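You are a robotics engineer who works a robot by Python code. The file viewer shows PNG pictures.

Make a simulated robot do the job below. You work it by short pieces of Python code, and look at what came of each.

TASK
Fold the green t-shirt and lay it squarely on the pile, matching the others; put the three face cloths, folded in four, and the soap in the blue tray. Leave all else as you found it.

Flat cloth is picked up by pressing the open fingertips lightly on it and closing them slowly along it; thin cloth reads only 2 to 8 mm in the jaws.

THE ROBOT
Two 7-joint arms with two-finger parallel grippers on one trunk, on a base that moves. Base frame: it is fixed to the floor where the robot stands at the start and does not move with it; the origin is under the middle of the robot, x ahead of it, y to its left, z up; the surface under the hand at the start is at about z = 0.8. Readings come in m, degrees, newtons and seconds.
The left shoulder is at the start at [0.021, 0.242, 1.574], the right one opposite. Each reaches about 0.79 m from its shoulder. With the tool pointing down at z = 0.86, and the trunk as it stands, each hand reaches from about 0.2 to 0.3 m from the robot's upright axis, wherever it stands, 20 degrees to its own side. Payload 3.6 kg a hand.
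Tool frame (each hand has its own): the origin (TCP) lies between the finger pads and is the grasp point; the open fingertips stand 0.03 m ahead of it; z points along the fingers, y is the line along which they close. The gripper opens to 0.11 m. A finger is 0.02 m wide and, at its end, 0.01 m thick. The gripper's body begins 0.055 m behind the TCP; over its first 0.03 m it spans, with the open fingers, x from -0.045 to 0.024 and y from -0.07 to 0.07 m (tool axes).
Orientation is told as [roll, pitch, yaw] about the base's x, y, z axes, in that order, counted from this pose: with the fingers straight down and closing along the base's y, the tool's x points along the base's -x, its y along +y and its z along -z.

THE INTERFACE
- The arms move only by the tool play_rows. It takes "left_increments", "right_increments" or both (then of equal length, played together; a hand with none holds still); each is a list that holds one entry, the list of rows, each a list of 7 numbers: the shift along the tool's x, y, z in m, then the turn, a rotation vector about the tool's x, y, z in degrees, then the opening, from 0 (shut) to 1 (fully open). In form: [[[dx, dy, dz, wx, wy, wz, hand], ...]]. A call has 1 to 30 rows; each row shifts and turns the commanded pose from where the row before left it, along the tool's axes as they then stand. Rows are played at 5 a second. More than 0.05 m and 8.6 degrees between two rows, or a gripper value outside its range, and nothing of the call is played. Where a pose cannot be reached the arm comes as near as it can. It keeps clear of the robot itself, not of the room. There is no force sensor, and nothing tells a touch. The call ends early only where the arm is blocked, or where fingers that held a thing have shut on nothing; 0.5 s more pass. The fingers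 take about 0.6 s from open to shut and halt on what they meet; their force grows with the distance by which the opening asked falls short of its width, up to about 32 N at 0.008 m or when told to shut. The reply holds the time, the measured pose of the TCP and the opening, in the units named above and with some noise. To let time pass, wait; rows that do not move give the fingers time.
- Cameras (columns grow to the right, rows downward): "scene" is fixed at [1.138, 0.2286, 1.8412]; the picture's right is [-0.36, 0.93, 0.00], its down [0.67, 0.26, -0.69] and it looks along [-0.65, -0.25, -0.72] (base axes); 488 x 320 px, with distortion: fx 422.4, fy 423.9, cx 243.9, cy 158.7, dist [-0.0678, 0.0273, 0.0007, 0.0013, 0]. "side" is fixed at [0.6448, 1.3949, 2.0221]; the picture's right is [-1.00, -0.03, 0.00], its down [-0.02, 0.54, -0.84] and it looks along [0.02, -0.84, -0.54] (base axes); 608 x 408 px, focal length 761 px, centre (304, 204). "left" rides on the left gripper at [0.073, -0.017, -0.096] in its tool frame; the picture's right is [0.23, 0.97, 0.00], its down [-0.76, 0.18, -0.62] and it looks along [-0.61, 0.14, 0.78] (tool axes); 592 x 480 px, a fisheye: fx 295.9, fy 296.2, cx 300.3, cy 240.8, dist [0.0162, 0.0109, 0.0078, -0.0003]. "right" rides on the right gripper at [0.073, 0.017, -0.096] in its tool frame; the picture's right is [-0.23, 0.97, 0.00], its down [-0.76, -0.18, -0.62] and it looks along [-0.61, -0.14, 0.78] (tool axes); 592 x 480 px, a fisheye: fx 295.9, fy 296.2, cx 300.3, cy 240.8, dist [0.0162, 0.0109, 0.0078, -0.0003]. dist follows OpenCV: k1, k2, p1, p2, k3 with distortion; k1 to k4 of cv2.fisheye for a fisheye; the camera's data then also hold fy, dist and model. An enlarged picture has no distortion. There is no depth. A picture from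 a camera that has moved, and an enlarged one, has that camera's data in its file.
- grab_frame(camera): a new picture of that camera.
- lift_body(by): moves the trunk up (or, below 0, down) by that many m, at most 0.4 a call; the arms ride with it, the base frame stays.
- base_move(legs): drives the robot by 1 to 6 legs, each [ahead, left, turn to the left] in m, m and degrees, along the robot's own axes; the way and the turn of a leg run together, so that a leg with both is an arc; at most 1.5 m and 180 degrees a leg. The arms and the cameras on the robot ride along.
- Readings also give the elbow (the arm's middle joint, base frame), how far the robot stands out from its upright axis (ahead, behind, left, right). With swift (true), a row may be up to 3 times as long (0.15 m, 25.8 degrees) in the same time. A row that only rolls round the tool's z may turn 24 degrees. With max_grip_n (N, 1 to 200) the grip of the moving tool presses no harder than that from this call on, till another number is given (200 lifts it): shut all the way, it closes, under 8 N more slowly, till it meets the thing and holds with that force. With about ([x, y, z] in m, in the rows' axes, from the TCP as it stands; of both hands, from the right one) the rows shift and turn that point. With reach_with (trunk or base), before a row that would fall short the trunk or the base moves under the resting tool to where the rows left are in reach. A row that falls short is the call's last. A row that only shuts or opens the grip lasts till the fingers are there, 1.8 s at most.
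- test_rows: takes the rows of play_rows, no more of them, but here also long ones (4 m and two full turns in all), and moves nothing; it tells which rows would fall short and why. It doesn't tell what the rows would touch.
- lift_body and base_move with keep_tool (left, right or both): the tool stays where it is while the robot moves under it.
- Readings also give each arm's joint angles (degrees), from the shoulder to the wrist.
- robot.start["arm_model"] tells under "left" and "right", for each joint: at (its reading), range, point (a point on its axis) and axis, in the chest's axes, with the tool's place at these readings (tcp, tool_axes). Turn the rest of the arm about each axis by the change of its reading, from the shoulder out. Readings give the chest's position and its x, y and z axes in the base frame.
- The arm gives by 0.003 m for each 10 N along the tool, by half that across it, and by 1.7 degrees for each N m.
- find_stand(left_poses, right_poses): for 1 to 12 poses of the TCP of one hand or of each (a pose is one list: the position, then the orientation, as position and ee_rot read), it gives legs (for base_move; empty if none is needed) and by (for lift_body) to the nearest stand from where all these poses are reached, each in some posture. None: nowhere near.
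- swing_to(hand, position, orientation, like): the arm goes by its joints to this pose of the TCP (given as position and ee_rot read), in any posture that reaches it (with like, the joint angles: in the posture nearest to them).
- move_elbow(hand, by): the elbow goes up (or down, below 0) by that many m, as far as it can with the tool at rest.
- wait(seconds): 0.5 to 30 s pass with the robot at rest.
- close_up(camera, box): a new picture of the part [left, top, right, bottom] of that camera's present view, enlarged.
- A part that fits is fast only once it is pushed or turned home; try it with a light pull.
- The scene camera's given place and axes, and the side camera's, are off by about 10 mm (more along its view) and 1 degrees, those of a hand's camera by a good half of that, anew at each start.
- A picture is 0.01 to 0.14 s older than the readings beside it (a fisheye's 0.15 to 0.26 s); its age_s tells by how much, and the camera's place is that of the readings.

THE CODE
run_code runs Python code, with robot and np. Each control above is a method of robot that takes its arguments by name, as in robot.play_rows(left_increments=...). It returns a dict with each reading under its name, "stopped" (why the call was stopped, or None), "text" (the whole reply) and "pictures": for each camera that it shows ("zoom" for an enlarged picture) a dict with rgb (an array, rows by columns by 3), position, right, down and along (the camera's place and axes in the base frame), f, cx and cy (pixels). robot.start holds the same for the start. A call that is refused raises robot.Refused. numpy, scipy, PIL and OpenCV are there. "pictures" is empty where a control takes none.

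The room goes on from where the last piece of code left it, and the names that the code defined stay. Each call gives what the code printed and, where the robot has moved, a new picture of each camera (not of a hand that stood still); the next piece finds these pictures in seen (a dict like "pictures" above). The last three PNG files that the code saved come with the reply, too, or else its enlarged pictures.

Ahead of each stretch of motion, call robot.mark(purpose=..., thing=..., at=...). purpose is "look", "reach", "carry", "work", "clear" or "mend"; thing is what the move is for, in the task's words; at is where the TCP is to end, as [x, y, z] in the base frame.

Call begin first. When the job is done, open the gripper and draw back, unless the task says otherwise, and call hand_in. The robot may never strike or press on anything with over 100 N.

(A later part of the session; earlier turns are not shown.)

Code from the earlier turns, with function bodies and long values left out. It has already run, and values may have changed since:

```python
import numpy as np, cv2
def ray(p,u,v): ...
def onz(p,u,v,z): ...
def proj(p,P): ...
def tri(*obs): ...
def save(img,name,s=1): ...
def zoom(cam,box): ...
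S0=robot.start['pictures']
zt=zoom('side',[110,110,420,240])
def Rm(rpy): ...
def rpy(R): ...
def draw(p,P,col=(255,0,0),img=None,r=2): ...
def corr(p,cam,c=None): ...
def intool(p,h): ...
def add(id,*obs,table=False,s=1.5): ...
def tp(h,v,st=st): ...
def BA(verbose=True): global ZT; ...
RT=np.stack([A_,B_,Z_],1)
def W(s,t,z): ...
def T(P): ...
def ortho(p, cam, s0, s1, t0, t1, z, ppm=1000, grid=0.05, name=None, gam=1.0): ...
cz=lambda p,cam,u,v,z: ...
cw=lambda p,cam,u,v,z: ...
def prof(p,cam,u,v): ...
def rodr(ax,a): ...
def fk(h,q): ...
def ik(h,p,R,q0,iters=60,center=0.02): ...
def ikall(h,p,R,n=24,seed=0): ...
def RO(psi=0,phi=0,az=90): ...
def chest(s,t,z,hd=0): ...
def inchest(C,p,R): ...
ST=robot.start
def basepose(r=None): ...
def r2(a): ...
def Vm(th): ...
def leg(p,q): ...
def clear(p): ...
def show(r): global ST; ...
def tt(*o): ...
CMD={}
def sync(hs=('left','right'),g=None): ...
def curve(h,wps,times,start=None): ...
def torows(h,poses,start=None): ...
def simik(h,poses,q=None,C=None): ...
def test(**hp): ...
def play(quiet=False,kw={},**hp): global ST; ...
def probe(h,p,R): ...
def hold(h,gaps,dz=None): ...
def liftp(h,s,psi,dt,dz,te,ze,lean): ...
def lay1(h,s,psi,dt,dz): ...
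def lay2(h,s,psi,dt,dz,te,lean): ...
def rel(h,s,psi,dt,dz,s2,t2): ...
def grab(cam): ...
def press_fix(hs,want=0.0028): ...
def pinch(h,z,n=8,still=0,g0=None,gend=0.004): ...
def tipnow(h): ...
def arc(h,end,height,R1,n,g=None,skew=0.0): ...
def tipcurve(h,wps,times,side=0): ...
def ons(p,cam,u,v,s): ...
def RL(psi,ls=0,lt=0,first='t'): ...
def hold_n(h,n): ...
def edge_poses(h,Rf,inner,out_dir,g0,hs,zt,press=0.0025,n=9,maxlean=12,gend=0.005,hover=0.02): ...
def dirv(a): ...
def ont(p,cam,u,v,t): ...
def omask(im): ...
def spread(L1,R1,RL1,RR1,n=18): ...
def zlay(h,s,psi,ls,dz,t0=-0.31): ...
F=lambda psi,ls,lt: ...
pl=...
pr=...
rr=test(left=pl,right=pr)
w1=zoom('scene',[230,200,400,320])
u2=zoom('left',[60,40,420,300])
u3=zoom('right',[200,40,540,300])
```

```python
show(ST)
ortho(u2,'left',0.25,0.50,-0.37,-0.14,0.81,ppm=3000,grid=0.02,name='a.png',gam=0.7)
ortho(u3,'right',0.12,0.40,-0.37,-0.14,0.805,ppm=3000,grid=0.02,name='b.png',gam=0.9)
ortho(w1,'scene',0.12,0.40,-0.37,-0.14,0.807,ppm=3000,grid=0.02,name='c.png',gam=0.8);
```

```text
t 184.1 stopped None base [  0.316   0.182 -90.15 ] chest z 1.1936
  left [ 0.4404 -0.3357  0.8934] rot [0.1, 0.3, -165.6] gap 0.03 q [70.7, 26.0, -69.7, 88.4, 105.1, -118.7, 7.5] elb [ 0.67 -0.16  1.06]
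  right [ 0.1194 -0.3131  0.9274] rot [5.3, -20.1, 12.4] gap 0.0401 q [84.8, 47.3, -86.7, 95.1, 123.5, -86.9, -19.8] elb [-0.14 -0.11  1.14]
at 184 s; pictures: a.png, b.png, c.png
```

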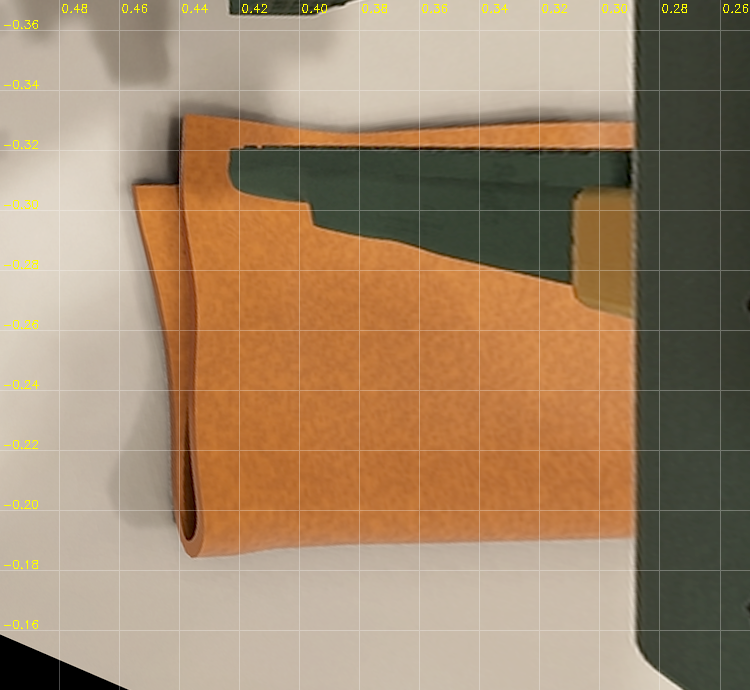

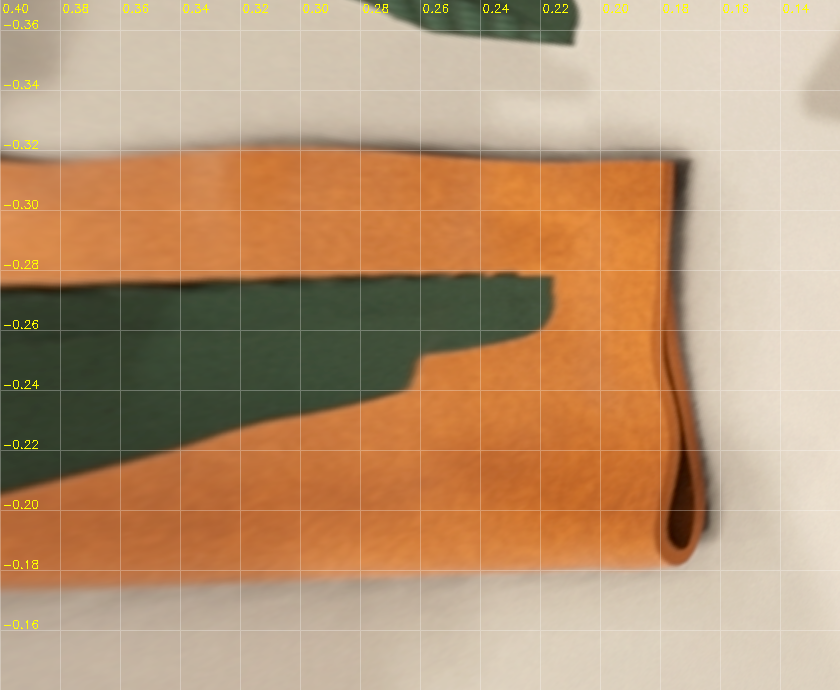

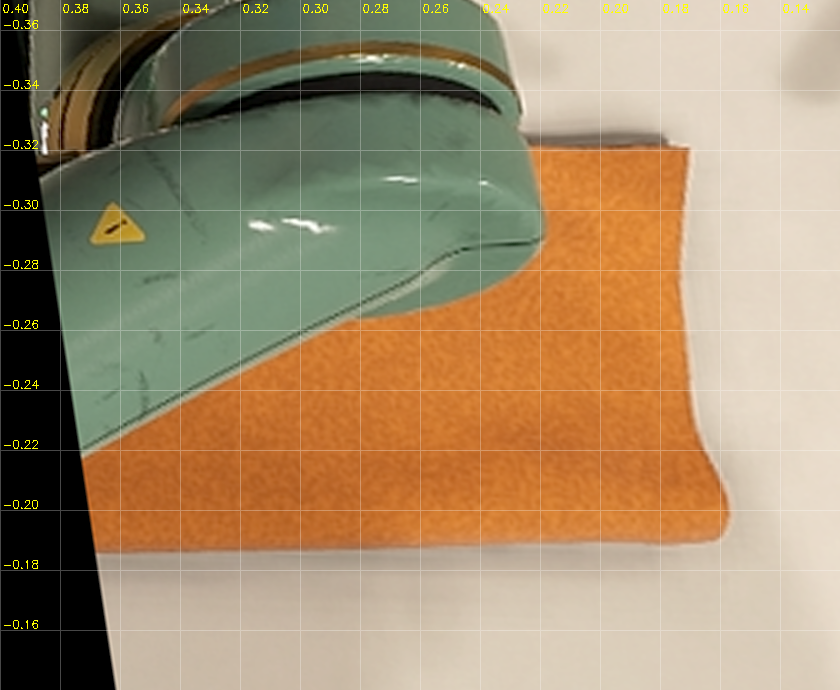

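```python
robot.mark(purpose='reach',thing='orange face cloth',at=W(0.308,-0.256,0.838).tolist())
pl=tipcurve('left',[((0.34,-0.272,0.865),RO(-160),0.07),((0.308,-0.256,0.835),RO(-179),0.074),((0.308,-0.256,0.8075),None,None)],[8,12,16])
rr=test(left=pl)
if 'every row' in rr['text']:
    r=play(left=pl,quiet=True)
    e=ST['left_position'][2]-CMD['left'][0][2];print(e,T(ST['left_position']))
    if e>0.001:
        robot.mark(purpose='work',thing='orange face cloth',at=W(0.308,-0.256,0.84).tolist())
        z=ST['left_position'][2]-0.003
        c=pinch('left',z,n=12)
        c=[(p+RT@np.array([0,0.0006*(-1)**i,0]),R,g) for i,(p,R,g) in enumerate(c)]
        r=play(left=c)
u2=zoom('left',[120,20,480,300]);save((u2['rgb']/255.)**0.7*255,'a.png',1.5)
w1=zoom('scene',[250,220,390,320]);save((w1['rgb']/255.)**0.8*255,'b.png',1.5)
```

```text
every row is in reach
Traceback (most recent call last):
  File "code81", line 6, in <module>
    r=play(left=pl,quiet=True)
  File "code19", line 43, in play
    r=robot.play_rows(**{h+'_increments':[torows(h,p[i:i+30])] for h,p in hp.items()},**kw)
Refused: row 1 steps farther than a row can; nothing moved
at 184 s; pictures: scene, side
```

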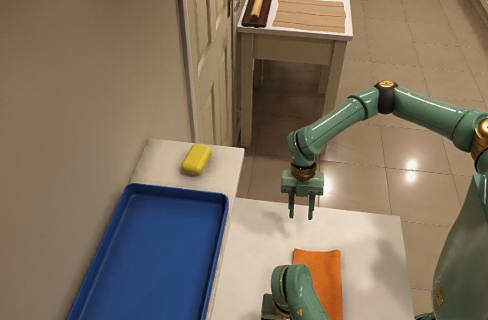

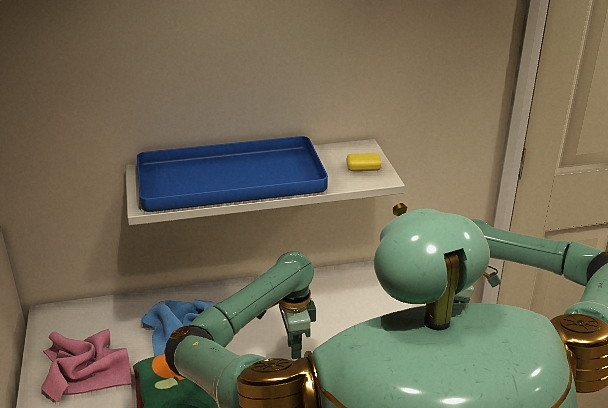

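```python
pl=tipcurve('left',[((0.34,-0.272,0.865),RO(-160),0.07),((0.308,-0.256,0.835),RO(-179),0.074),((0.308,-0.256,0.8075),None,None)],[9,13,17])
r=play(left=pl,quiet=True)
e=ST['left_position'][2]-CMD['left'][0][2];print(e,T(ST['left_position']))
def ridge_close(h,z,n=12):
    c=pinch(h,z,n=n);return [(p+RT@np.array([0,0.0004*(-1)**i,0]),R,g) for i,(p,R,g) in enumerate(c)]
if e>0.001:
    robot.mark(purpose='work',thing='orange face cloth',at=W(0.308,-0.256,0.84).tolist())
    r=play(left=ridge_close('left',ST['left_position'][2]-0.003))
u2=zoom('left',[120,20,480,300]);save((u2['rgb']/255.)**0.7*255,'a.png',1.5)
w1=zoom('scene',[250,220,390,320]);save((w1['rgb']/255.)**0.8*255,'b.png',1.5)
```

```text
err left [-0.3 -0.7  1.5] mm [-0.2 -0.2  0.1] gap 0.0739
0.0014999999999999458 [ 0.3077 -0.2567  0.839 ]
t 190.8 stopped None base [  0.316   0.182 -90.15 ] chest z 1.1935
  left [ 0.3074 -0.2568  0.8389] rot [-0.1, 0.3, 105.0] gap 0.011 q [58.5, 7.8, -69.7, 88.6, 92.7, -124.0, -65.6] elb [ 0.57 -0.14  1.  ]
  right [ 0.1199 -0.3123  0.9278] rot [5.3, -19.9, 12.5] gap 0.0401 q [84.9, 47.1, -86.8, 95.1, 123.5, -87.1, -19.5] elb [-0.14 -0.11  1.14]
  err left [-0.6 -1.2  2.9] mm [-0.3 -0.1 -0.1] gap 0.011
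at 191 s; pictures: scene, left, side, a.png, b.png
```

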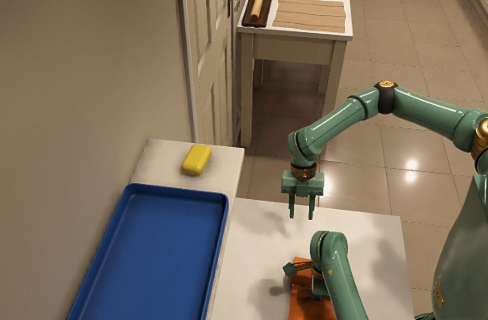

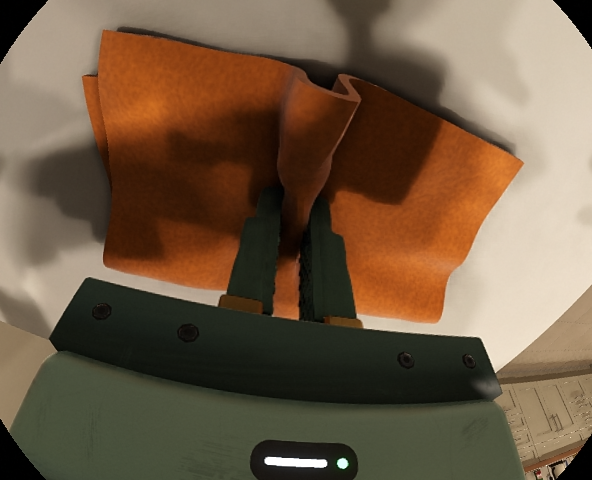

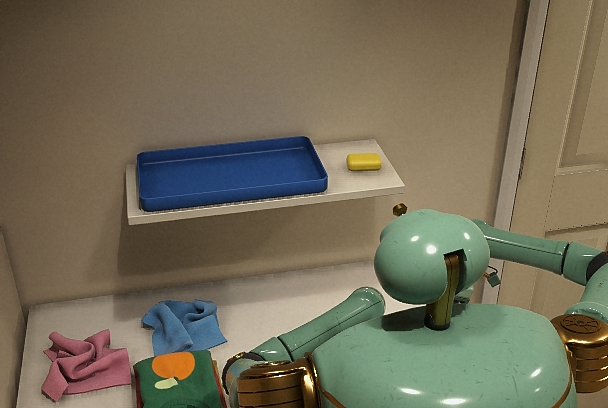

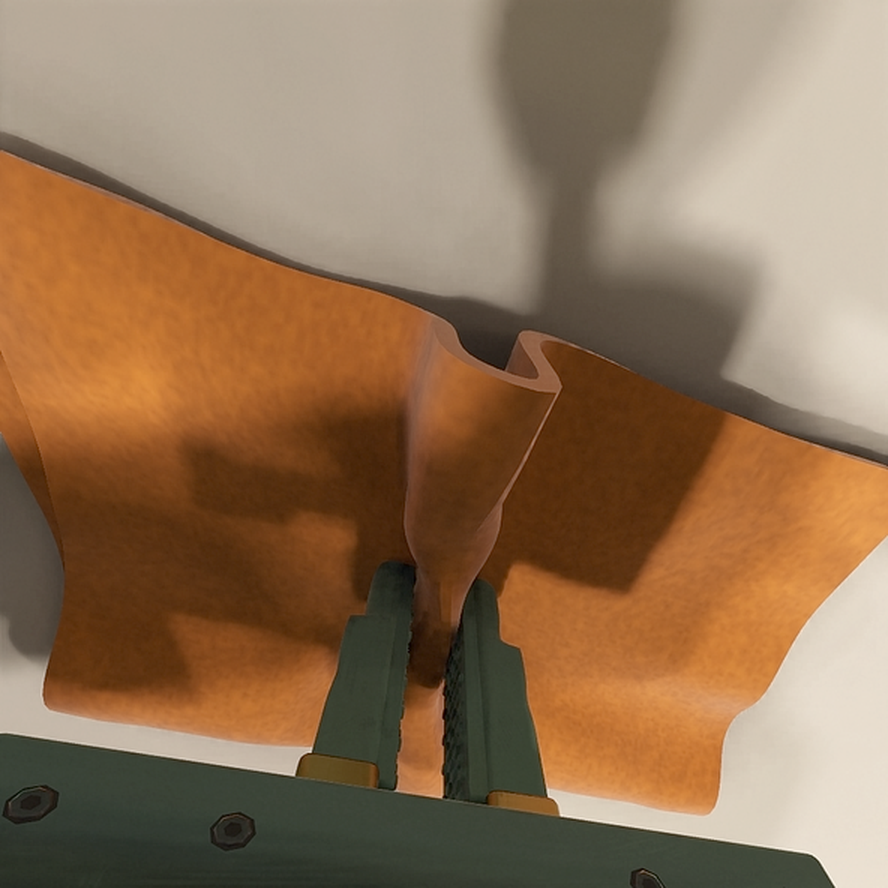

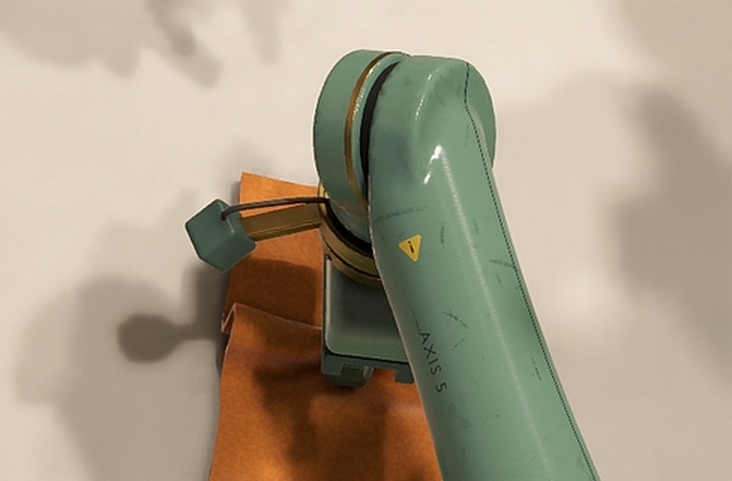

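```python
robot.mark(purpose='carry',thing='orange face cloth',at=W(0.64,-0.56,1.31).tolist())
pl=tipcurve('left',[((0.308,-0.256,0.91),RO(-179),None),((0.37,-0.27,1.04),RL(-160,0,6,'s'),None),((0.50,-0.31,1.22),RL(-118,0,22,'s'),None),((0.62,-0.385,1.335),RL(-90,0,40,'s'),None)],[5,10,18,27])
rr=test(left=pl);simik('left',pl)
if 'every row' in rr['text']: r=play(left=pl);robot.wait(seconds=1)
u2=zoom('left',[130,20,450,300]);save((u2['rgb']/255.)**0.7*255,'a.png',1.5)
u1=zoom('side',[110,80,400,260]);save((u1['rgb']/255.)**0.8*255,'b.png',1.8)
```

```text
every row is in reach
    left 2 [ 0.308 -0.256  0.887] [  69.   10.  -75.   93.  104. -123.  -59.] err 0.000 0.0 elb [ 0.58 -0.17  1.04] wr [ 0.31 -0.26  1.08]
    left 5 [ 0.312 -0.256  0.964] [  84.   13.  -81.   98.  117. -120.  -50.] err 0.000 0.0 elb [ 0.59 -0.19  1.12] wr [ 0.31 -0.25  1.15]
    left 8 [ 0.355 -0.264  1.045] [ 100.   21.  -84.  105.  128. -117.  -40.] err 0.000 0.0 elb [ 0.64 -0.19  1.2 ] wr [ 0.36 -0.25  1.23]
    left 11 [ 0.401 -0.273  1.119] [ 113.   29.  -87.  109.  134. -114.  -32.] err 0.000 0.0 elb [ 0.68 -0.17  1.27] wr [ 0.4  -0.24  1.31]
    left 14 [ 0.452 -0.284  1.19 ] [ 125.   37.  -89.  108.  139. -115.  -24.] err 0.000 0.0 elb [ 0.72 -0.13  1.31] wr [ 0.46 -0.23  1.37]
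    left 17 [ 0.5   -0.299  1.248] [ 133.   42.  -91.  105.  141. -117.  -15.] err 0.000 0.0 elb [ 0.74 -0.1   1.34] wr [ 0.5  -0.23  1.42]
    left 20 [ 0.551 -0.324  1.298] [ 136.   46.  -89.   97.  139. -119.  -16.] err 0.000 0.0 elb [ 0.76 -0.08  1.34] wr [ 0.55 -0.23  1.47]
    left 23 [ 0.599 -0.353  1.341] [ 136.   48.  -85.   88.  134. -120.  -18.] err 0.000 0.0 elb [ 0.77 -0.07  1.33] wr [ 0.6  -0.25  1.5 ]
    left 26 [ 0.62  -0.366  1.358] [ 134.   49.  -82.   87.  126. -117.  -13.] err 0.000 0.0 elb [ 0.77 -0.07  1.33] wr [ 0.62 -0.24  1.5 ]
t 196.8 stopped None base [  0.316   0.182 -90.15 ] chest z 1.193
  left [ 0.6182 -0.3644  1.3575] rot [40.3, 0.3, -165.8] gap 0.0101 q [123.3, 47.2, -64.8, 88.0, 125.9, -130.4, -5.4] elb [ 0.77 -0.1   1.3 ]
  right [ 0.1199 -0.3132  0.9274] rot [5.3, -19.9, 12.4] gap 0.0401 q [85.0, 47.2, -86.8, 95.2, 123.5, -87.1, -19.4] elb [-0.14 -0.11  1.14]
  err left [-1.8  1.3 -0.5] mm [-0.3 -0.3  0. ] gap 0.0101
at 198 s; pictures: scene, left, side, a.png, b.png
```

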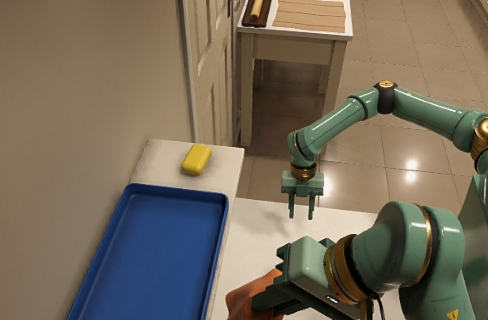

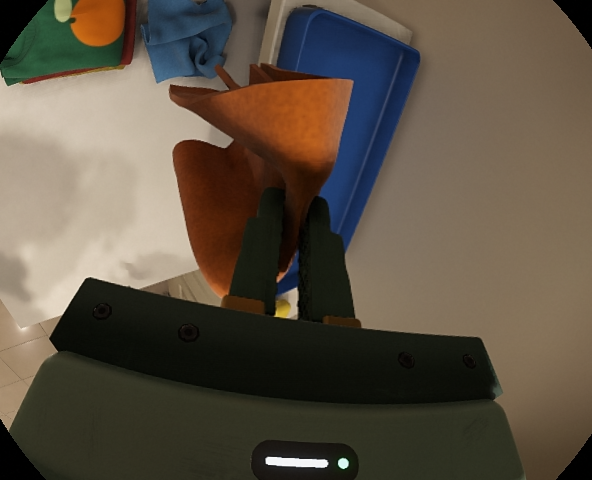

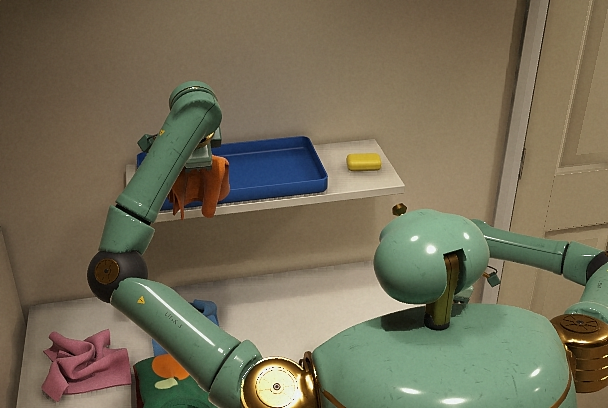

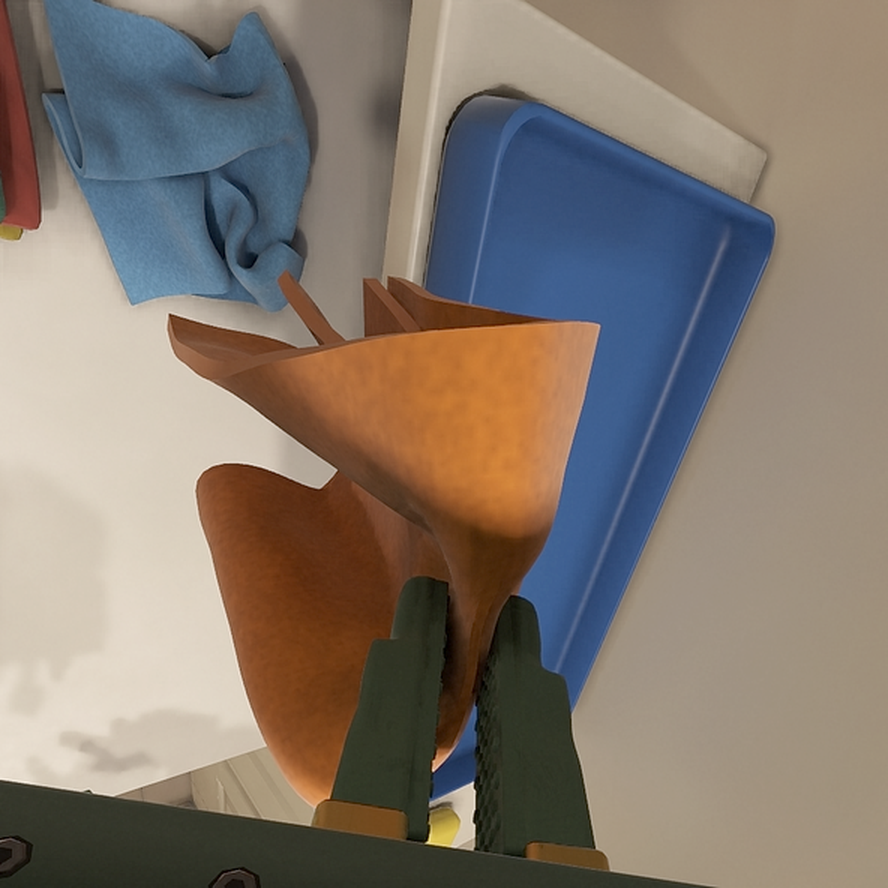

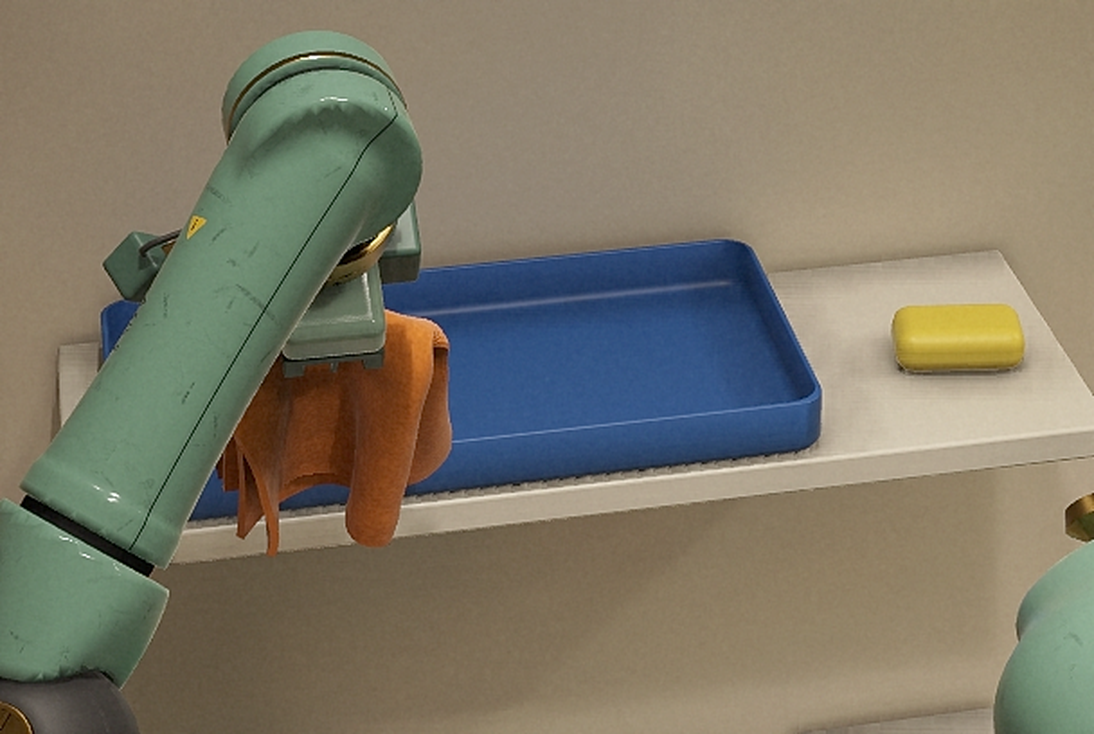

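```python
print('rim front +s',*tt(('left',u2,520/1.5,108/1.5),('side',zt,62,250)))
print('rim back +s',*tt(('left',u2,772/1.5,226/1.5),('side',zt,55,163)))
print('shelf back +s',*tt(('left',u2,768/1.5,150/1.5),('side',zt,31,183)))
print('near corner',*tt(('left',u2,169/1.5,316/1.5),('side',u1,272/1.8,555/1.8)))
print('near tube',*tt(('left',u2,205/1.5,475/1.5),('side',u1,370/1.8,545/1.8)))
print('2nd corner',*tt(('left',u2,283/1.5,272/1.5),('side',u1,240/1.8,540/1.8)))
print('far corner',*tt(('left',u2,367/1.5,279/1.5),('side',u1,228/1.8,492/1.8)))
print('tip',tipnow('left'))
ortho(S0['scene'],'scene',0.15,0.78,-0.72,-0.44,1.203,ppm=1700,grid=0.02,name='a.png',gam=0.7)
ortho(zt,'side',0.15,0.78,-0.72,-0.44,1.203,ppm=1700,grid=0.02,name='b.png',gam=0.7)
ortho(u2,'left',0.5,0.78,-0.72,-0.44,1.203,ppm=2500,grid=0.02,name='c.png',gam=0.7);
```

```text
rim front +s [ 0.73   -0.4897  1.1985] [0.0035, 0.0035]
rim back +s [ 0.7268 -0.6178  1.2374] [0.0039, 0.0039]
shelf back +s [ 0.7581 -0.6522  1.1981] [0.0053, 0.0053]
near corner [ 0.6542 -0.3603  1.2166] [0.0019, 0.0019]
near tube [ 0.6033 -0.3725  1.2069] [0.0023, 0.0023]
2nd corner [ 0.6686 -0.4013  1.202 ] [0.0017, 0.0017]
far corner [ 0.6724 -0.4221  1.2193] [0.0022, 0.0022]
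tip [ 0.62  -0.385  1.335]
at 198 s; pictures: a.png, b.png, c.png
```

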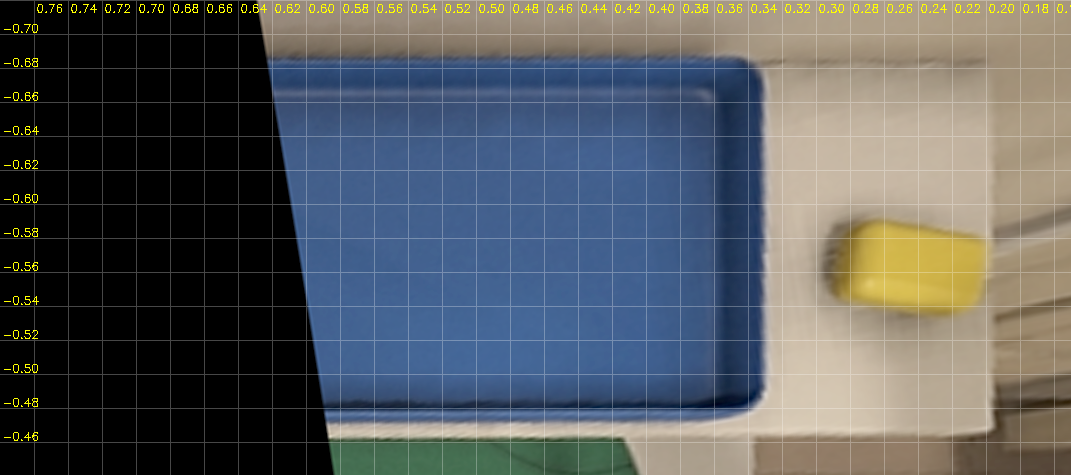

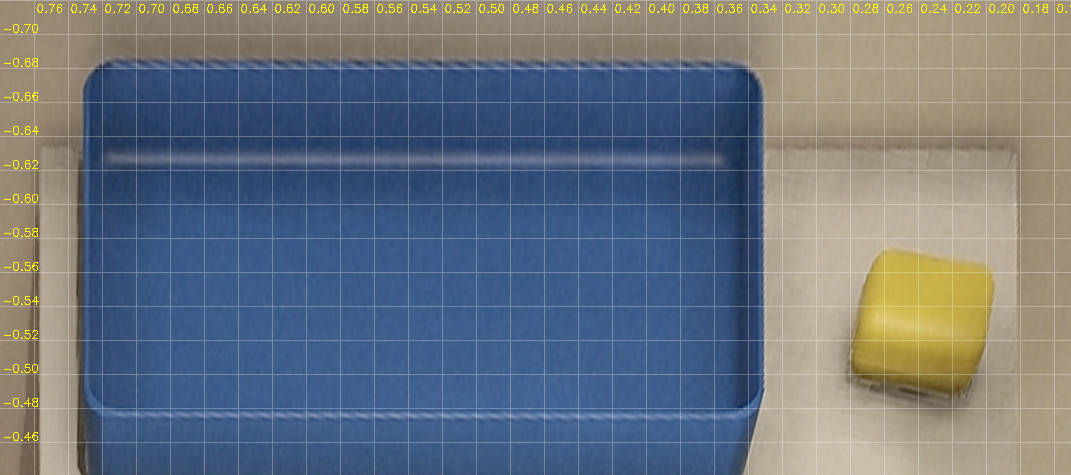

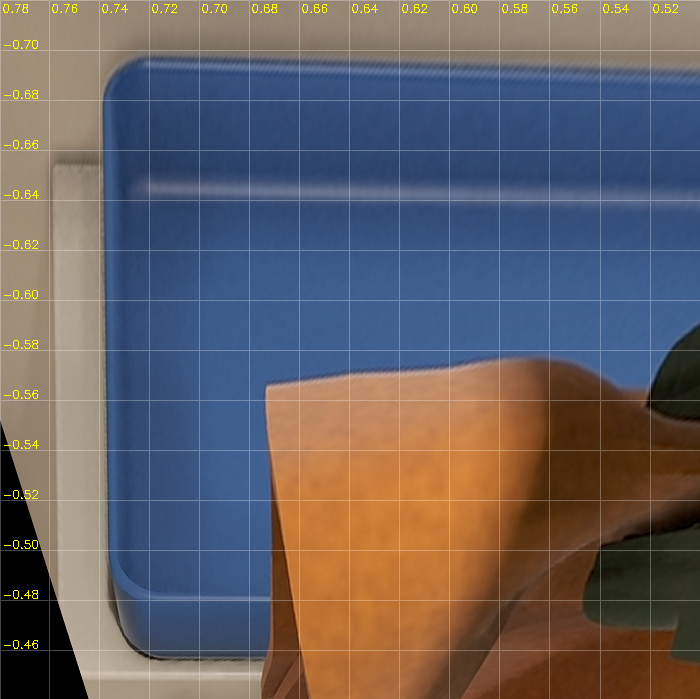

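```python
F=lambda psi,ls,lt:RL(psi,ls,lt,first='s')
pl=tipcurve('left',[((0.648,-0.425,1.31),F(-90,0,41),None),((0.656,-0.49,1.275),F(-90,0,42),None),((0.656,-0.553,1.243),F(-90,0,43),None),((0.656,-0.595,1.214),F(-90,0,44),None)],[4,8,12,17])
rr=test(left=pl);simik('left',pl)
if 'every row' in rr['text']: r=play(left=pl)
u2=zoom('left',[80,20,420,300]);save((u2['rgb']/255.)**0.7*255,'a.png',1.5)
u1=zoom('side',[110,100,290,230]);save((u1['rgb']/255.)**0.8*255,'b.png',1.6)
```

```text
every row is in reach
    left 2 [ 0.642 -0.392  1.341] [ 121.   48.  -66.   84.  119. -123.  -15.] err 0.000 0.0 elb [ 0.77 -0.1   1.29] wr [ 0.64 -0.27  1.48]
    left 5 [ 0.654 -0.436  1.316] [ 116.   46.  -65.   77.  110. -114.  -25.] err 0.000 0.0 elb [ 0.76 -0.11  1.27] wr [ 0.65 -0.31  1.46]
    left 8 [ 0.656 -0.487  1.289] [ 112.   41.  -64.   67.  101. -105.  -35.] err 0.000 0.0 elb [ 0.74 -0.14  1.26] wr [ 0.66 -0.36  1.43]
    left 11 [ 0.656 -0.533  1.265] [110.  34. -63.  53.  94. -97. -45.] err 0.000 0.0 elb [ 0.71 -0.16  1.26] wr [ 0.66 -0.4   1.4 ]
    left 14 [ 0.656 -0.565  1.243] [108.  28. -62.  41.  89. -89. -54.] err 0.000 0.0 elb [ 0.68 -0.17  1.25] wr [ 0.66 -0.43  1.38]
    left 16 [ 0.656 -0.574  1.236] [108.  26. -61.  37.  87. -87. -57.] err 0.000 0.0 elb [ 0.67 -0.18  1.25] wr [ 0.66 -0.44  1.37]
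t 201.6 stopped None base [  0.316   0.182 -90.15 ] chest z 1.193
  left [ 0.6565 -0.5725  1.2341] rot [44.2, 0.0, -165.7] gap 0.0098 q [106.2, 26.0, -56.5, 38.8, 83.5, -88.5, -55.9] elb [ 0.67 -0.18  1.25]
  right [ 0.1202 -0.3131  0.9276] rot [5.3, -19.9, 12.4] gap 0.0401 q [85.0, 47.2, -86.8, 95.2, 123.5, -87.1, -19.4] elb [-0.14 -0.11  1.14]
  err left [ 0.5  1.7 -1.5] mm [-0.2 -0.   0.1] gap 0.0098
at 202 s; pictures: scene, left, side, a.png, b.png
```

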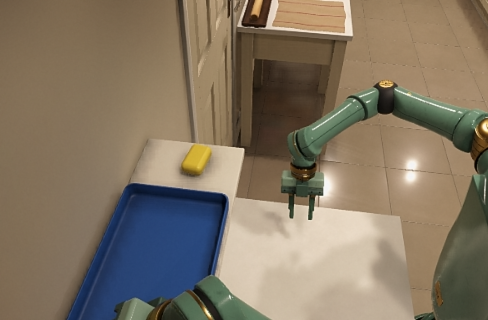

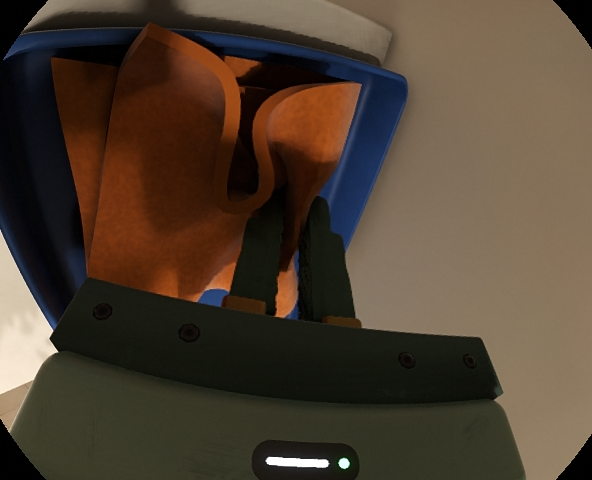

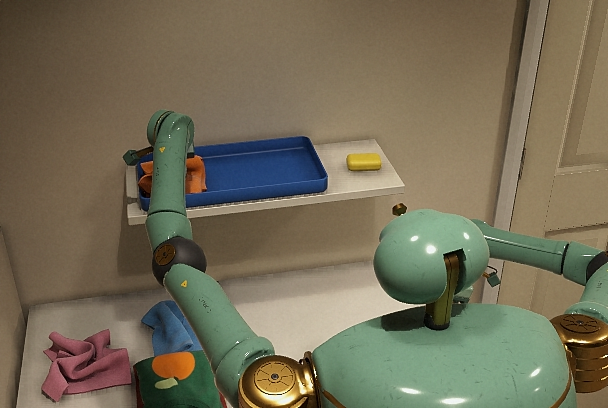

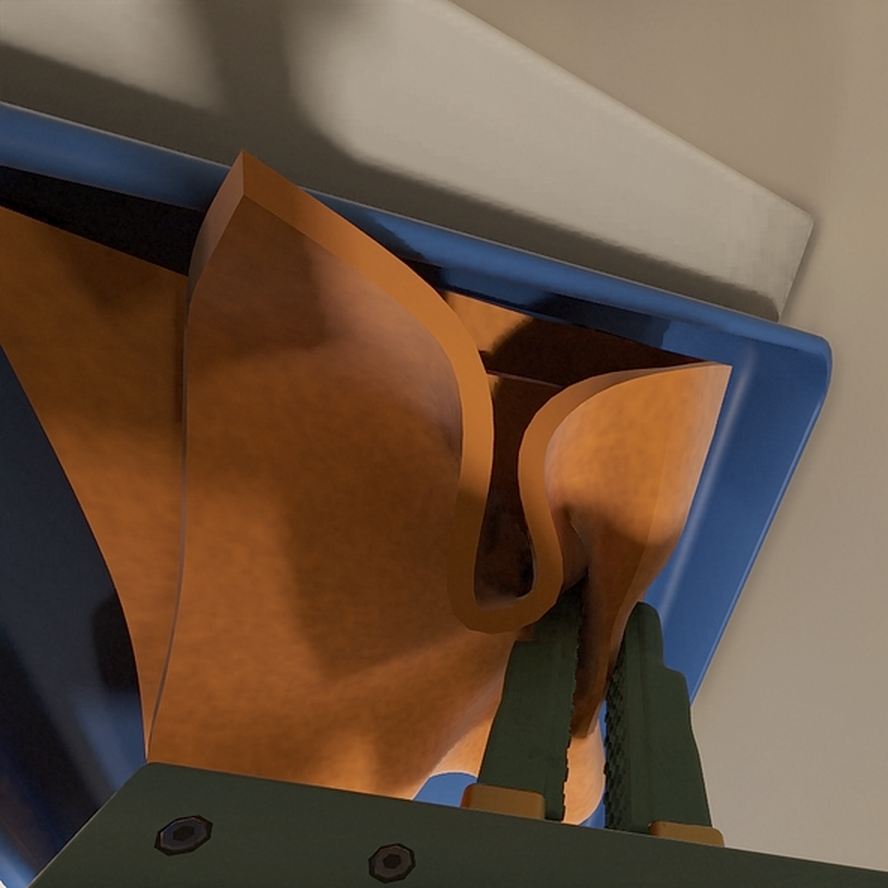

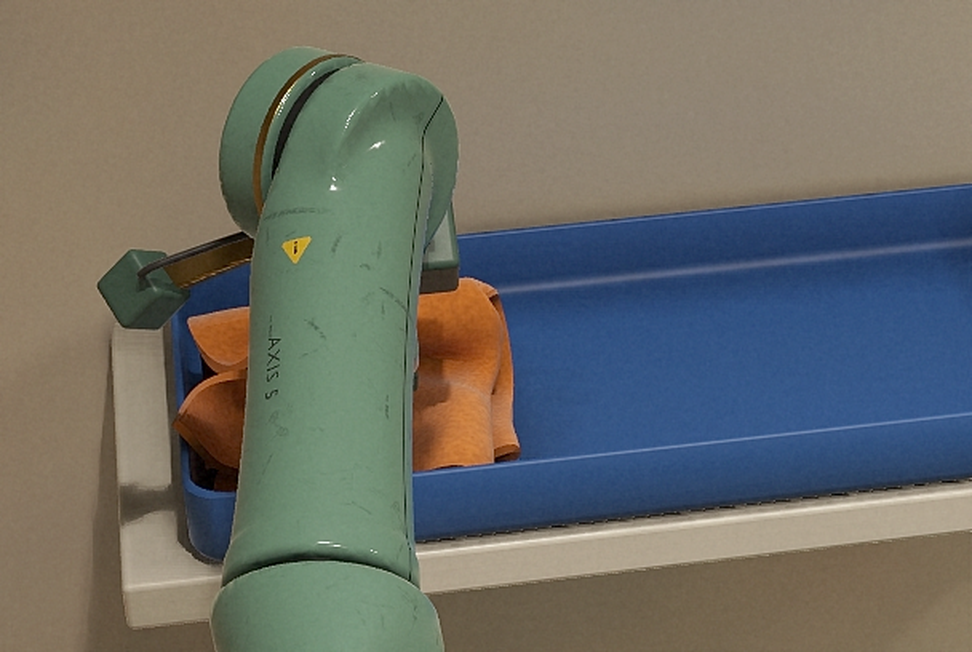

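```python
pl=tipcurve('left',[((0.643,-0.597,1.207),F(-90,0,45),None)],[4],side=(0,1,0))
r=play(left=pl,quiet=True)
robot.mark(purpose='clear',thing='orange face cloth',at=W(0.643,-0.52,1.31).tolist())
pl=tipcurve('left',[((0.643,-0.599,1.208),F(-90,0,47),0.035),((0.643,-0.612,1.222),F(-90,0,51),None),((0.643,-0.585,1.262),F(-90,0,48),None),((0.643,-0.53,1.285),F(-90,0,40),None)],[3,6,10,14],side=(0,1,0))
rr=test(left=pl)
if 'every row' in rr['text']: r=play(left=pl)
u2=zoom('left',[130,20,420,280]);save((u2['rgb']/255.)**0.7*255,'a.png',1.6)
u1=zoom('side',[110,100,290,230]);save((u1['rgb']/255.)**0.8*255,'b.png',1.6)
ortho(u2,'left',0.53,0.76,-0.70,-0.46,1.19,ppm=3000,grid=0.02,name='c.png',gam=0.7);
```

```text
err left [-0.1  1.1 -0.8] mm [ 0.  -0.3  0.4] gap 0.0098
every row is in reach
t 206.2 stopped None base [  0.316   0.182 -90.15 ] chest z 1.193
  left [ 0.6425 -0.5268  1.3224] rot [40.1, 0.2, -165.6] gap 0.0348 q [115.9, 22.5, -51.6, 36.1, 88.9, -108.5, -48.1] elb [ 0.65 -0.17  1.3 ]
  right [ 0.12   -0.313   0.9276] rot [5.3, -19.9, 12.4] gap 0.0401 q [85.0, 47.2, -86.8, 95.2, 123.5, -87.1, -19.4] elb [-0.14 -0.11  1.14]
  err left [-0.5  1.2 -0. ] mm [-0.1 -0.2  0.2] gap 0.0348
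at 206 s; pictures: scene, left, side, a.png, b.png, c.png
```

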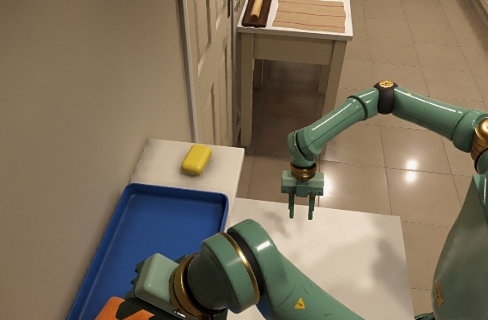

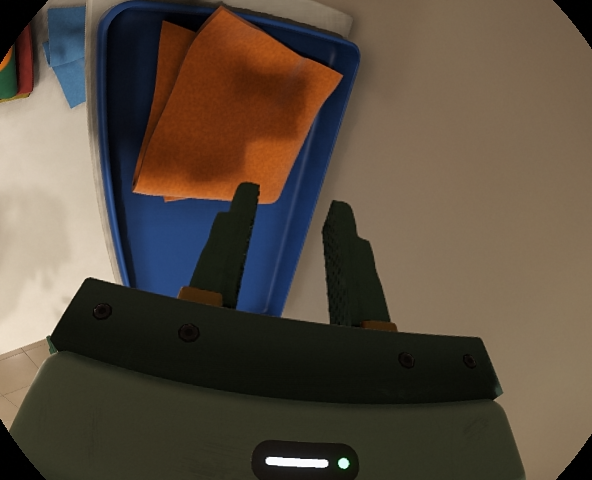

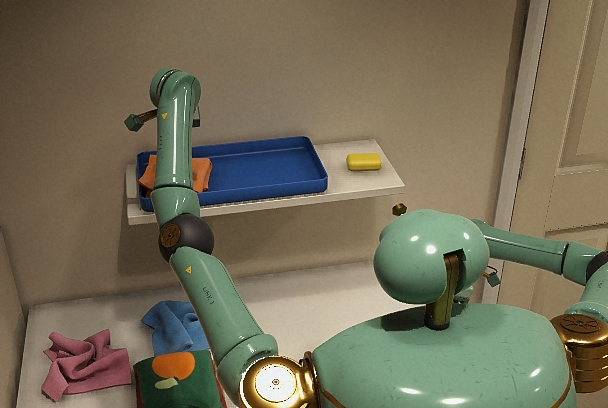

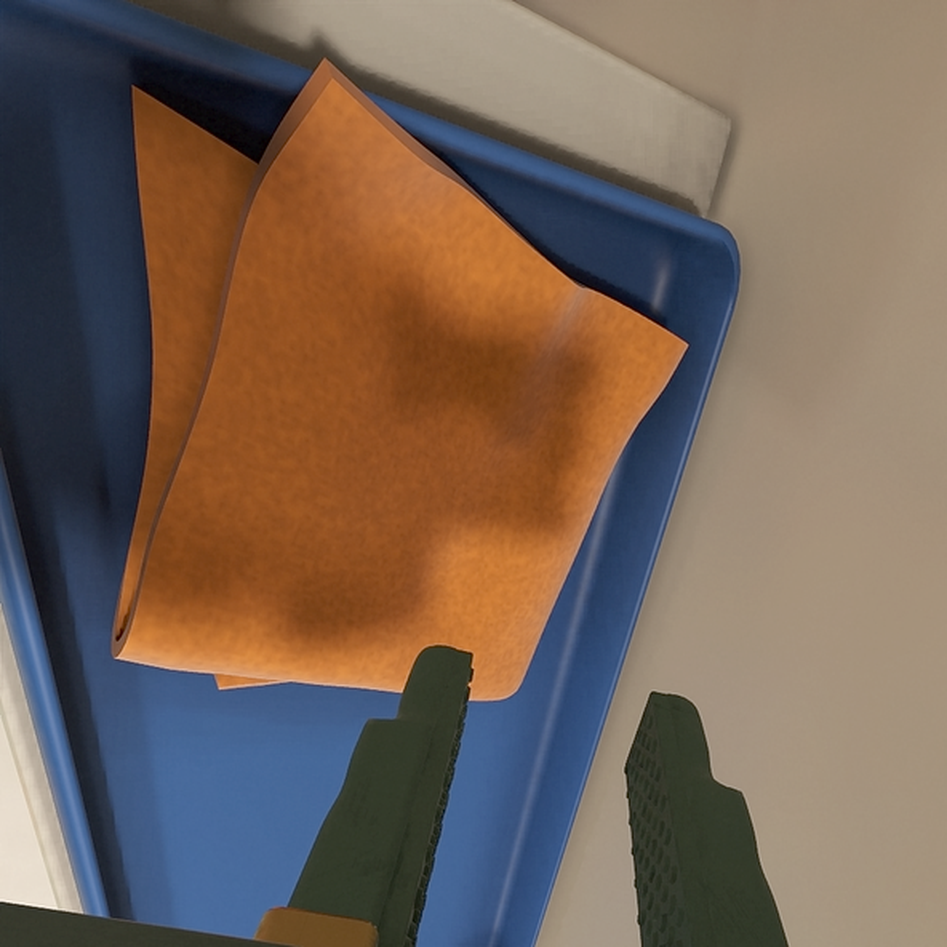

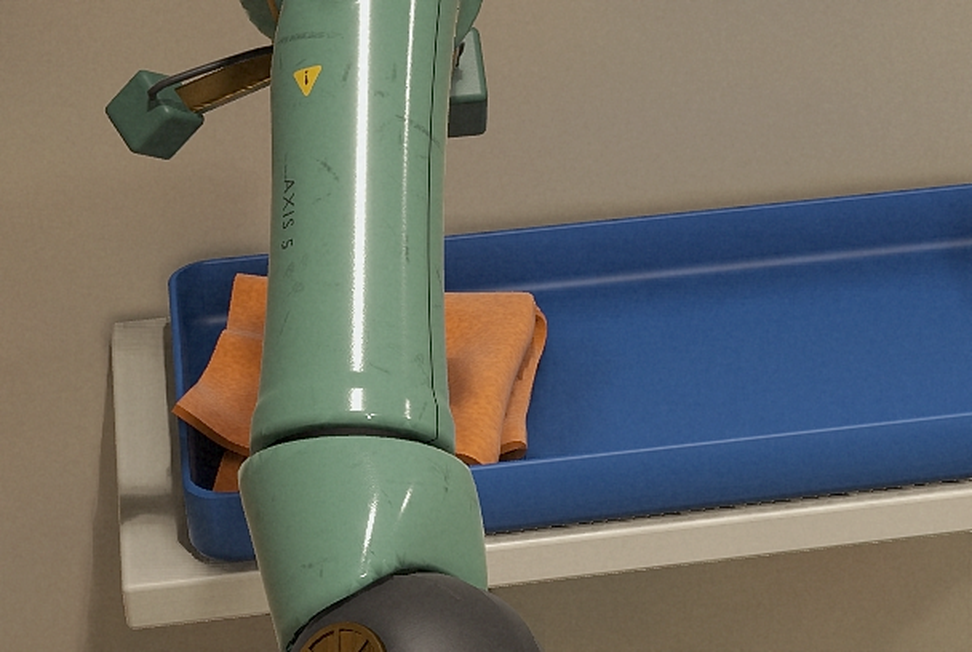

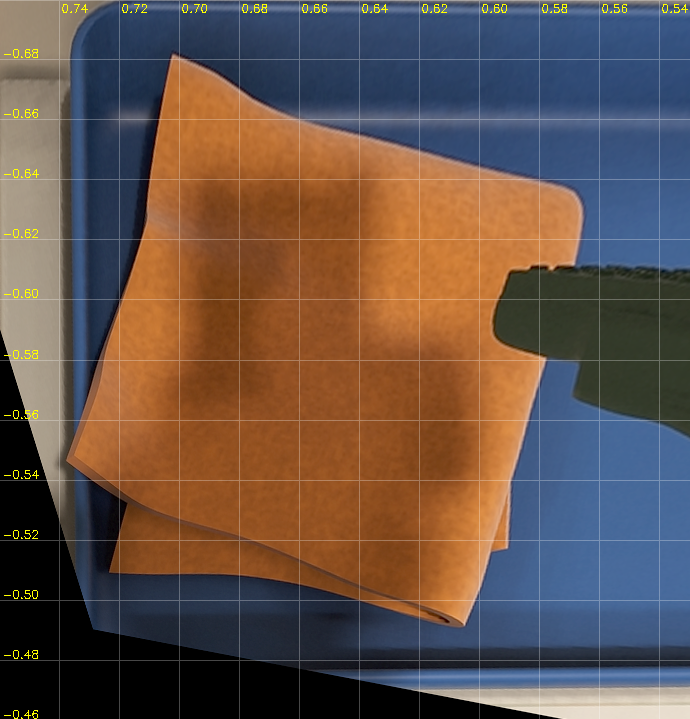

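```python
robot.mark(purpose='mend',thing='orange face cloth',at=W(0.683,-0.515,1.215).tolist())
pl=tipcurve('left',[((0.69,-0.54,1.23),F(-94,0,35),0.0),((0.697,-0.548,1.187),F(-95,0,34),None)],[5,10],side=(0,1,0))
rr=test(left=pl)
if 'every row' in rr['text']:
    r=play(left=pl,quiet=True)
    e=ST['left_position'][2]-CMD['left'][0][2];print(e)
u2=zoom('left',[100,20,450,300]);save((u2['rgb']/255.)**0.7*255,'a.png',1.4)
```

```text
every row is in reach
  err left [-0.8  1.4  2.3] mm [-0.5  0.   0.3] gap 0.0
0.002307950286636107
at 208 s; pictures: scene, left, side, a.png
```

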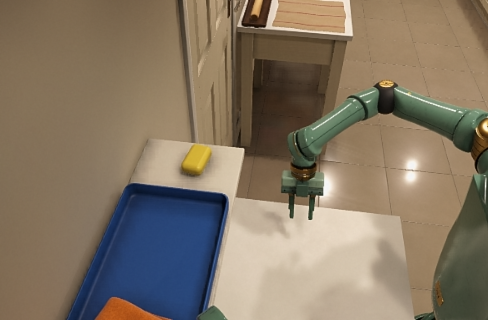

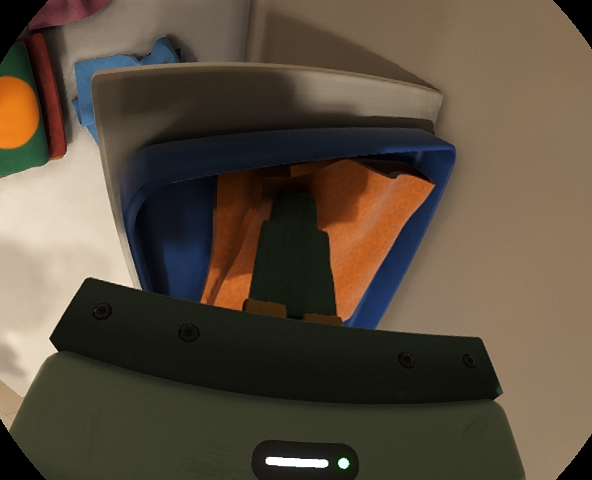

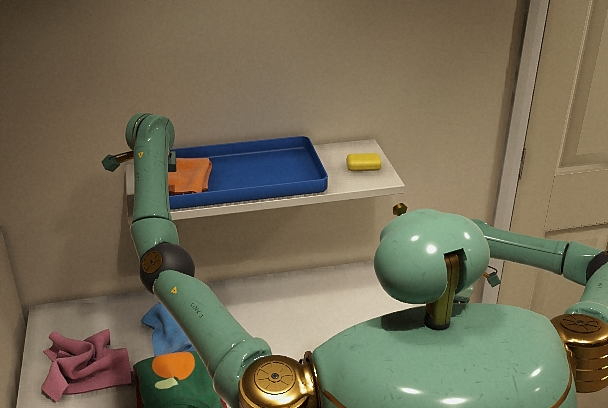

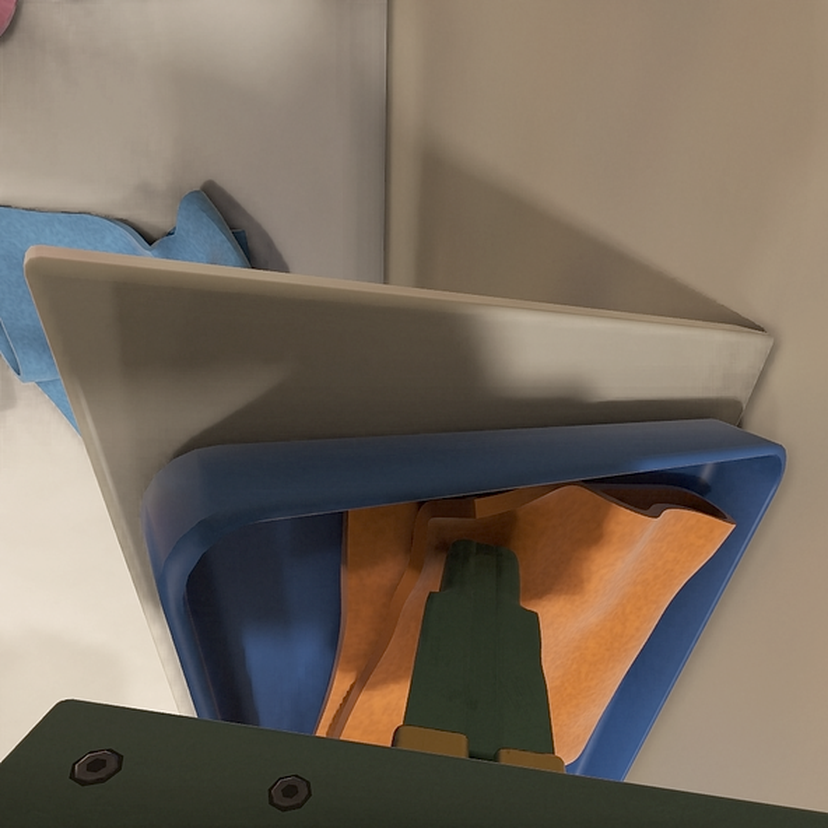

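```python
pl=tipcurve('left',[((0.689,-0.528,1.188),F(-84,0,34),None),((0.687,-0.522,1.23),None,None),((0.68,-0.47,1.29),F(-86,0,30),0.03)],[6,9,14],side=(0,1,0))
r=play(left=pl)
u2=zoom('left',[150,20,450,280]);save((u2['rgb']/255.)**0.7*255,'a.png',1.4)
u1=zoom('side',[110,100,290,230]);save((u1['rgb']/255.)**0.8*255,'b.png',1.6)
ortho(u2,'left',0.53,0.76,-0.70,-0.46,1.19,ppm=3000,grid=0.02,name='c.png',gam=0.7);
```

```text
t 211.6 stopped None base [  0.316   0.182 -90.15 ] chest z 1.1936
  left [ 0.6805 -0.471   1.3252] rot [30.1, -1.6, -162.0] gap 0.03 q [117.4, 28.8, -52.1, 41.8, 104.9, -130.0, -32.8] elb [ 0.68 -0.15  1.3 ]
  right [ 0.1198 -0.3131  0.9275] rot [5.3, -19.9, 12.4] gap 0.0401 q [84.9, 47.1, -86.8, 95.1, 123.5, -87.0, -19.5] elb [-0.14 -0.11  1.14]
  err left [-0.9  1.2 -0.8] mm [-0.1 -0.4  0.4] gap 0.03
at 212 s; pictures: scene, left, side, a.png, b.png, c.png
```

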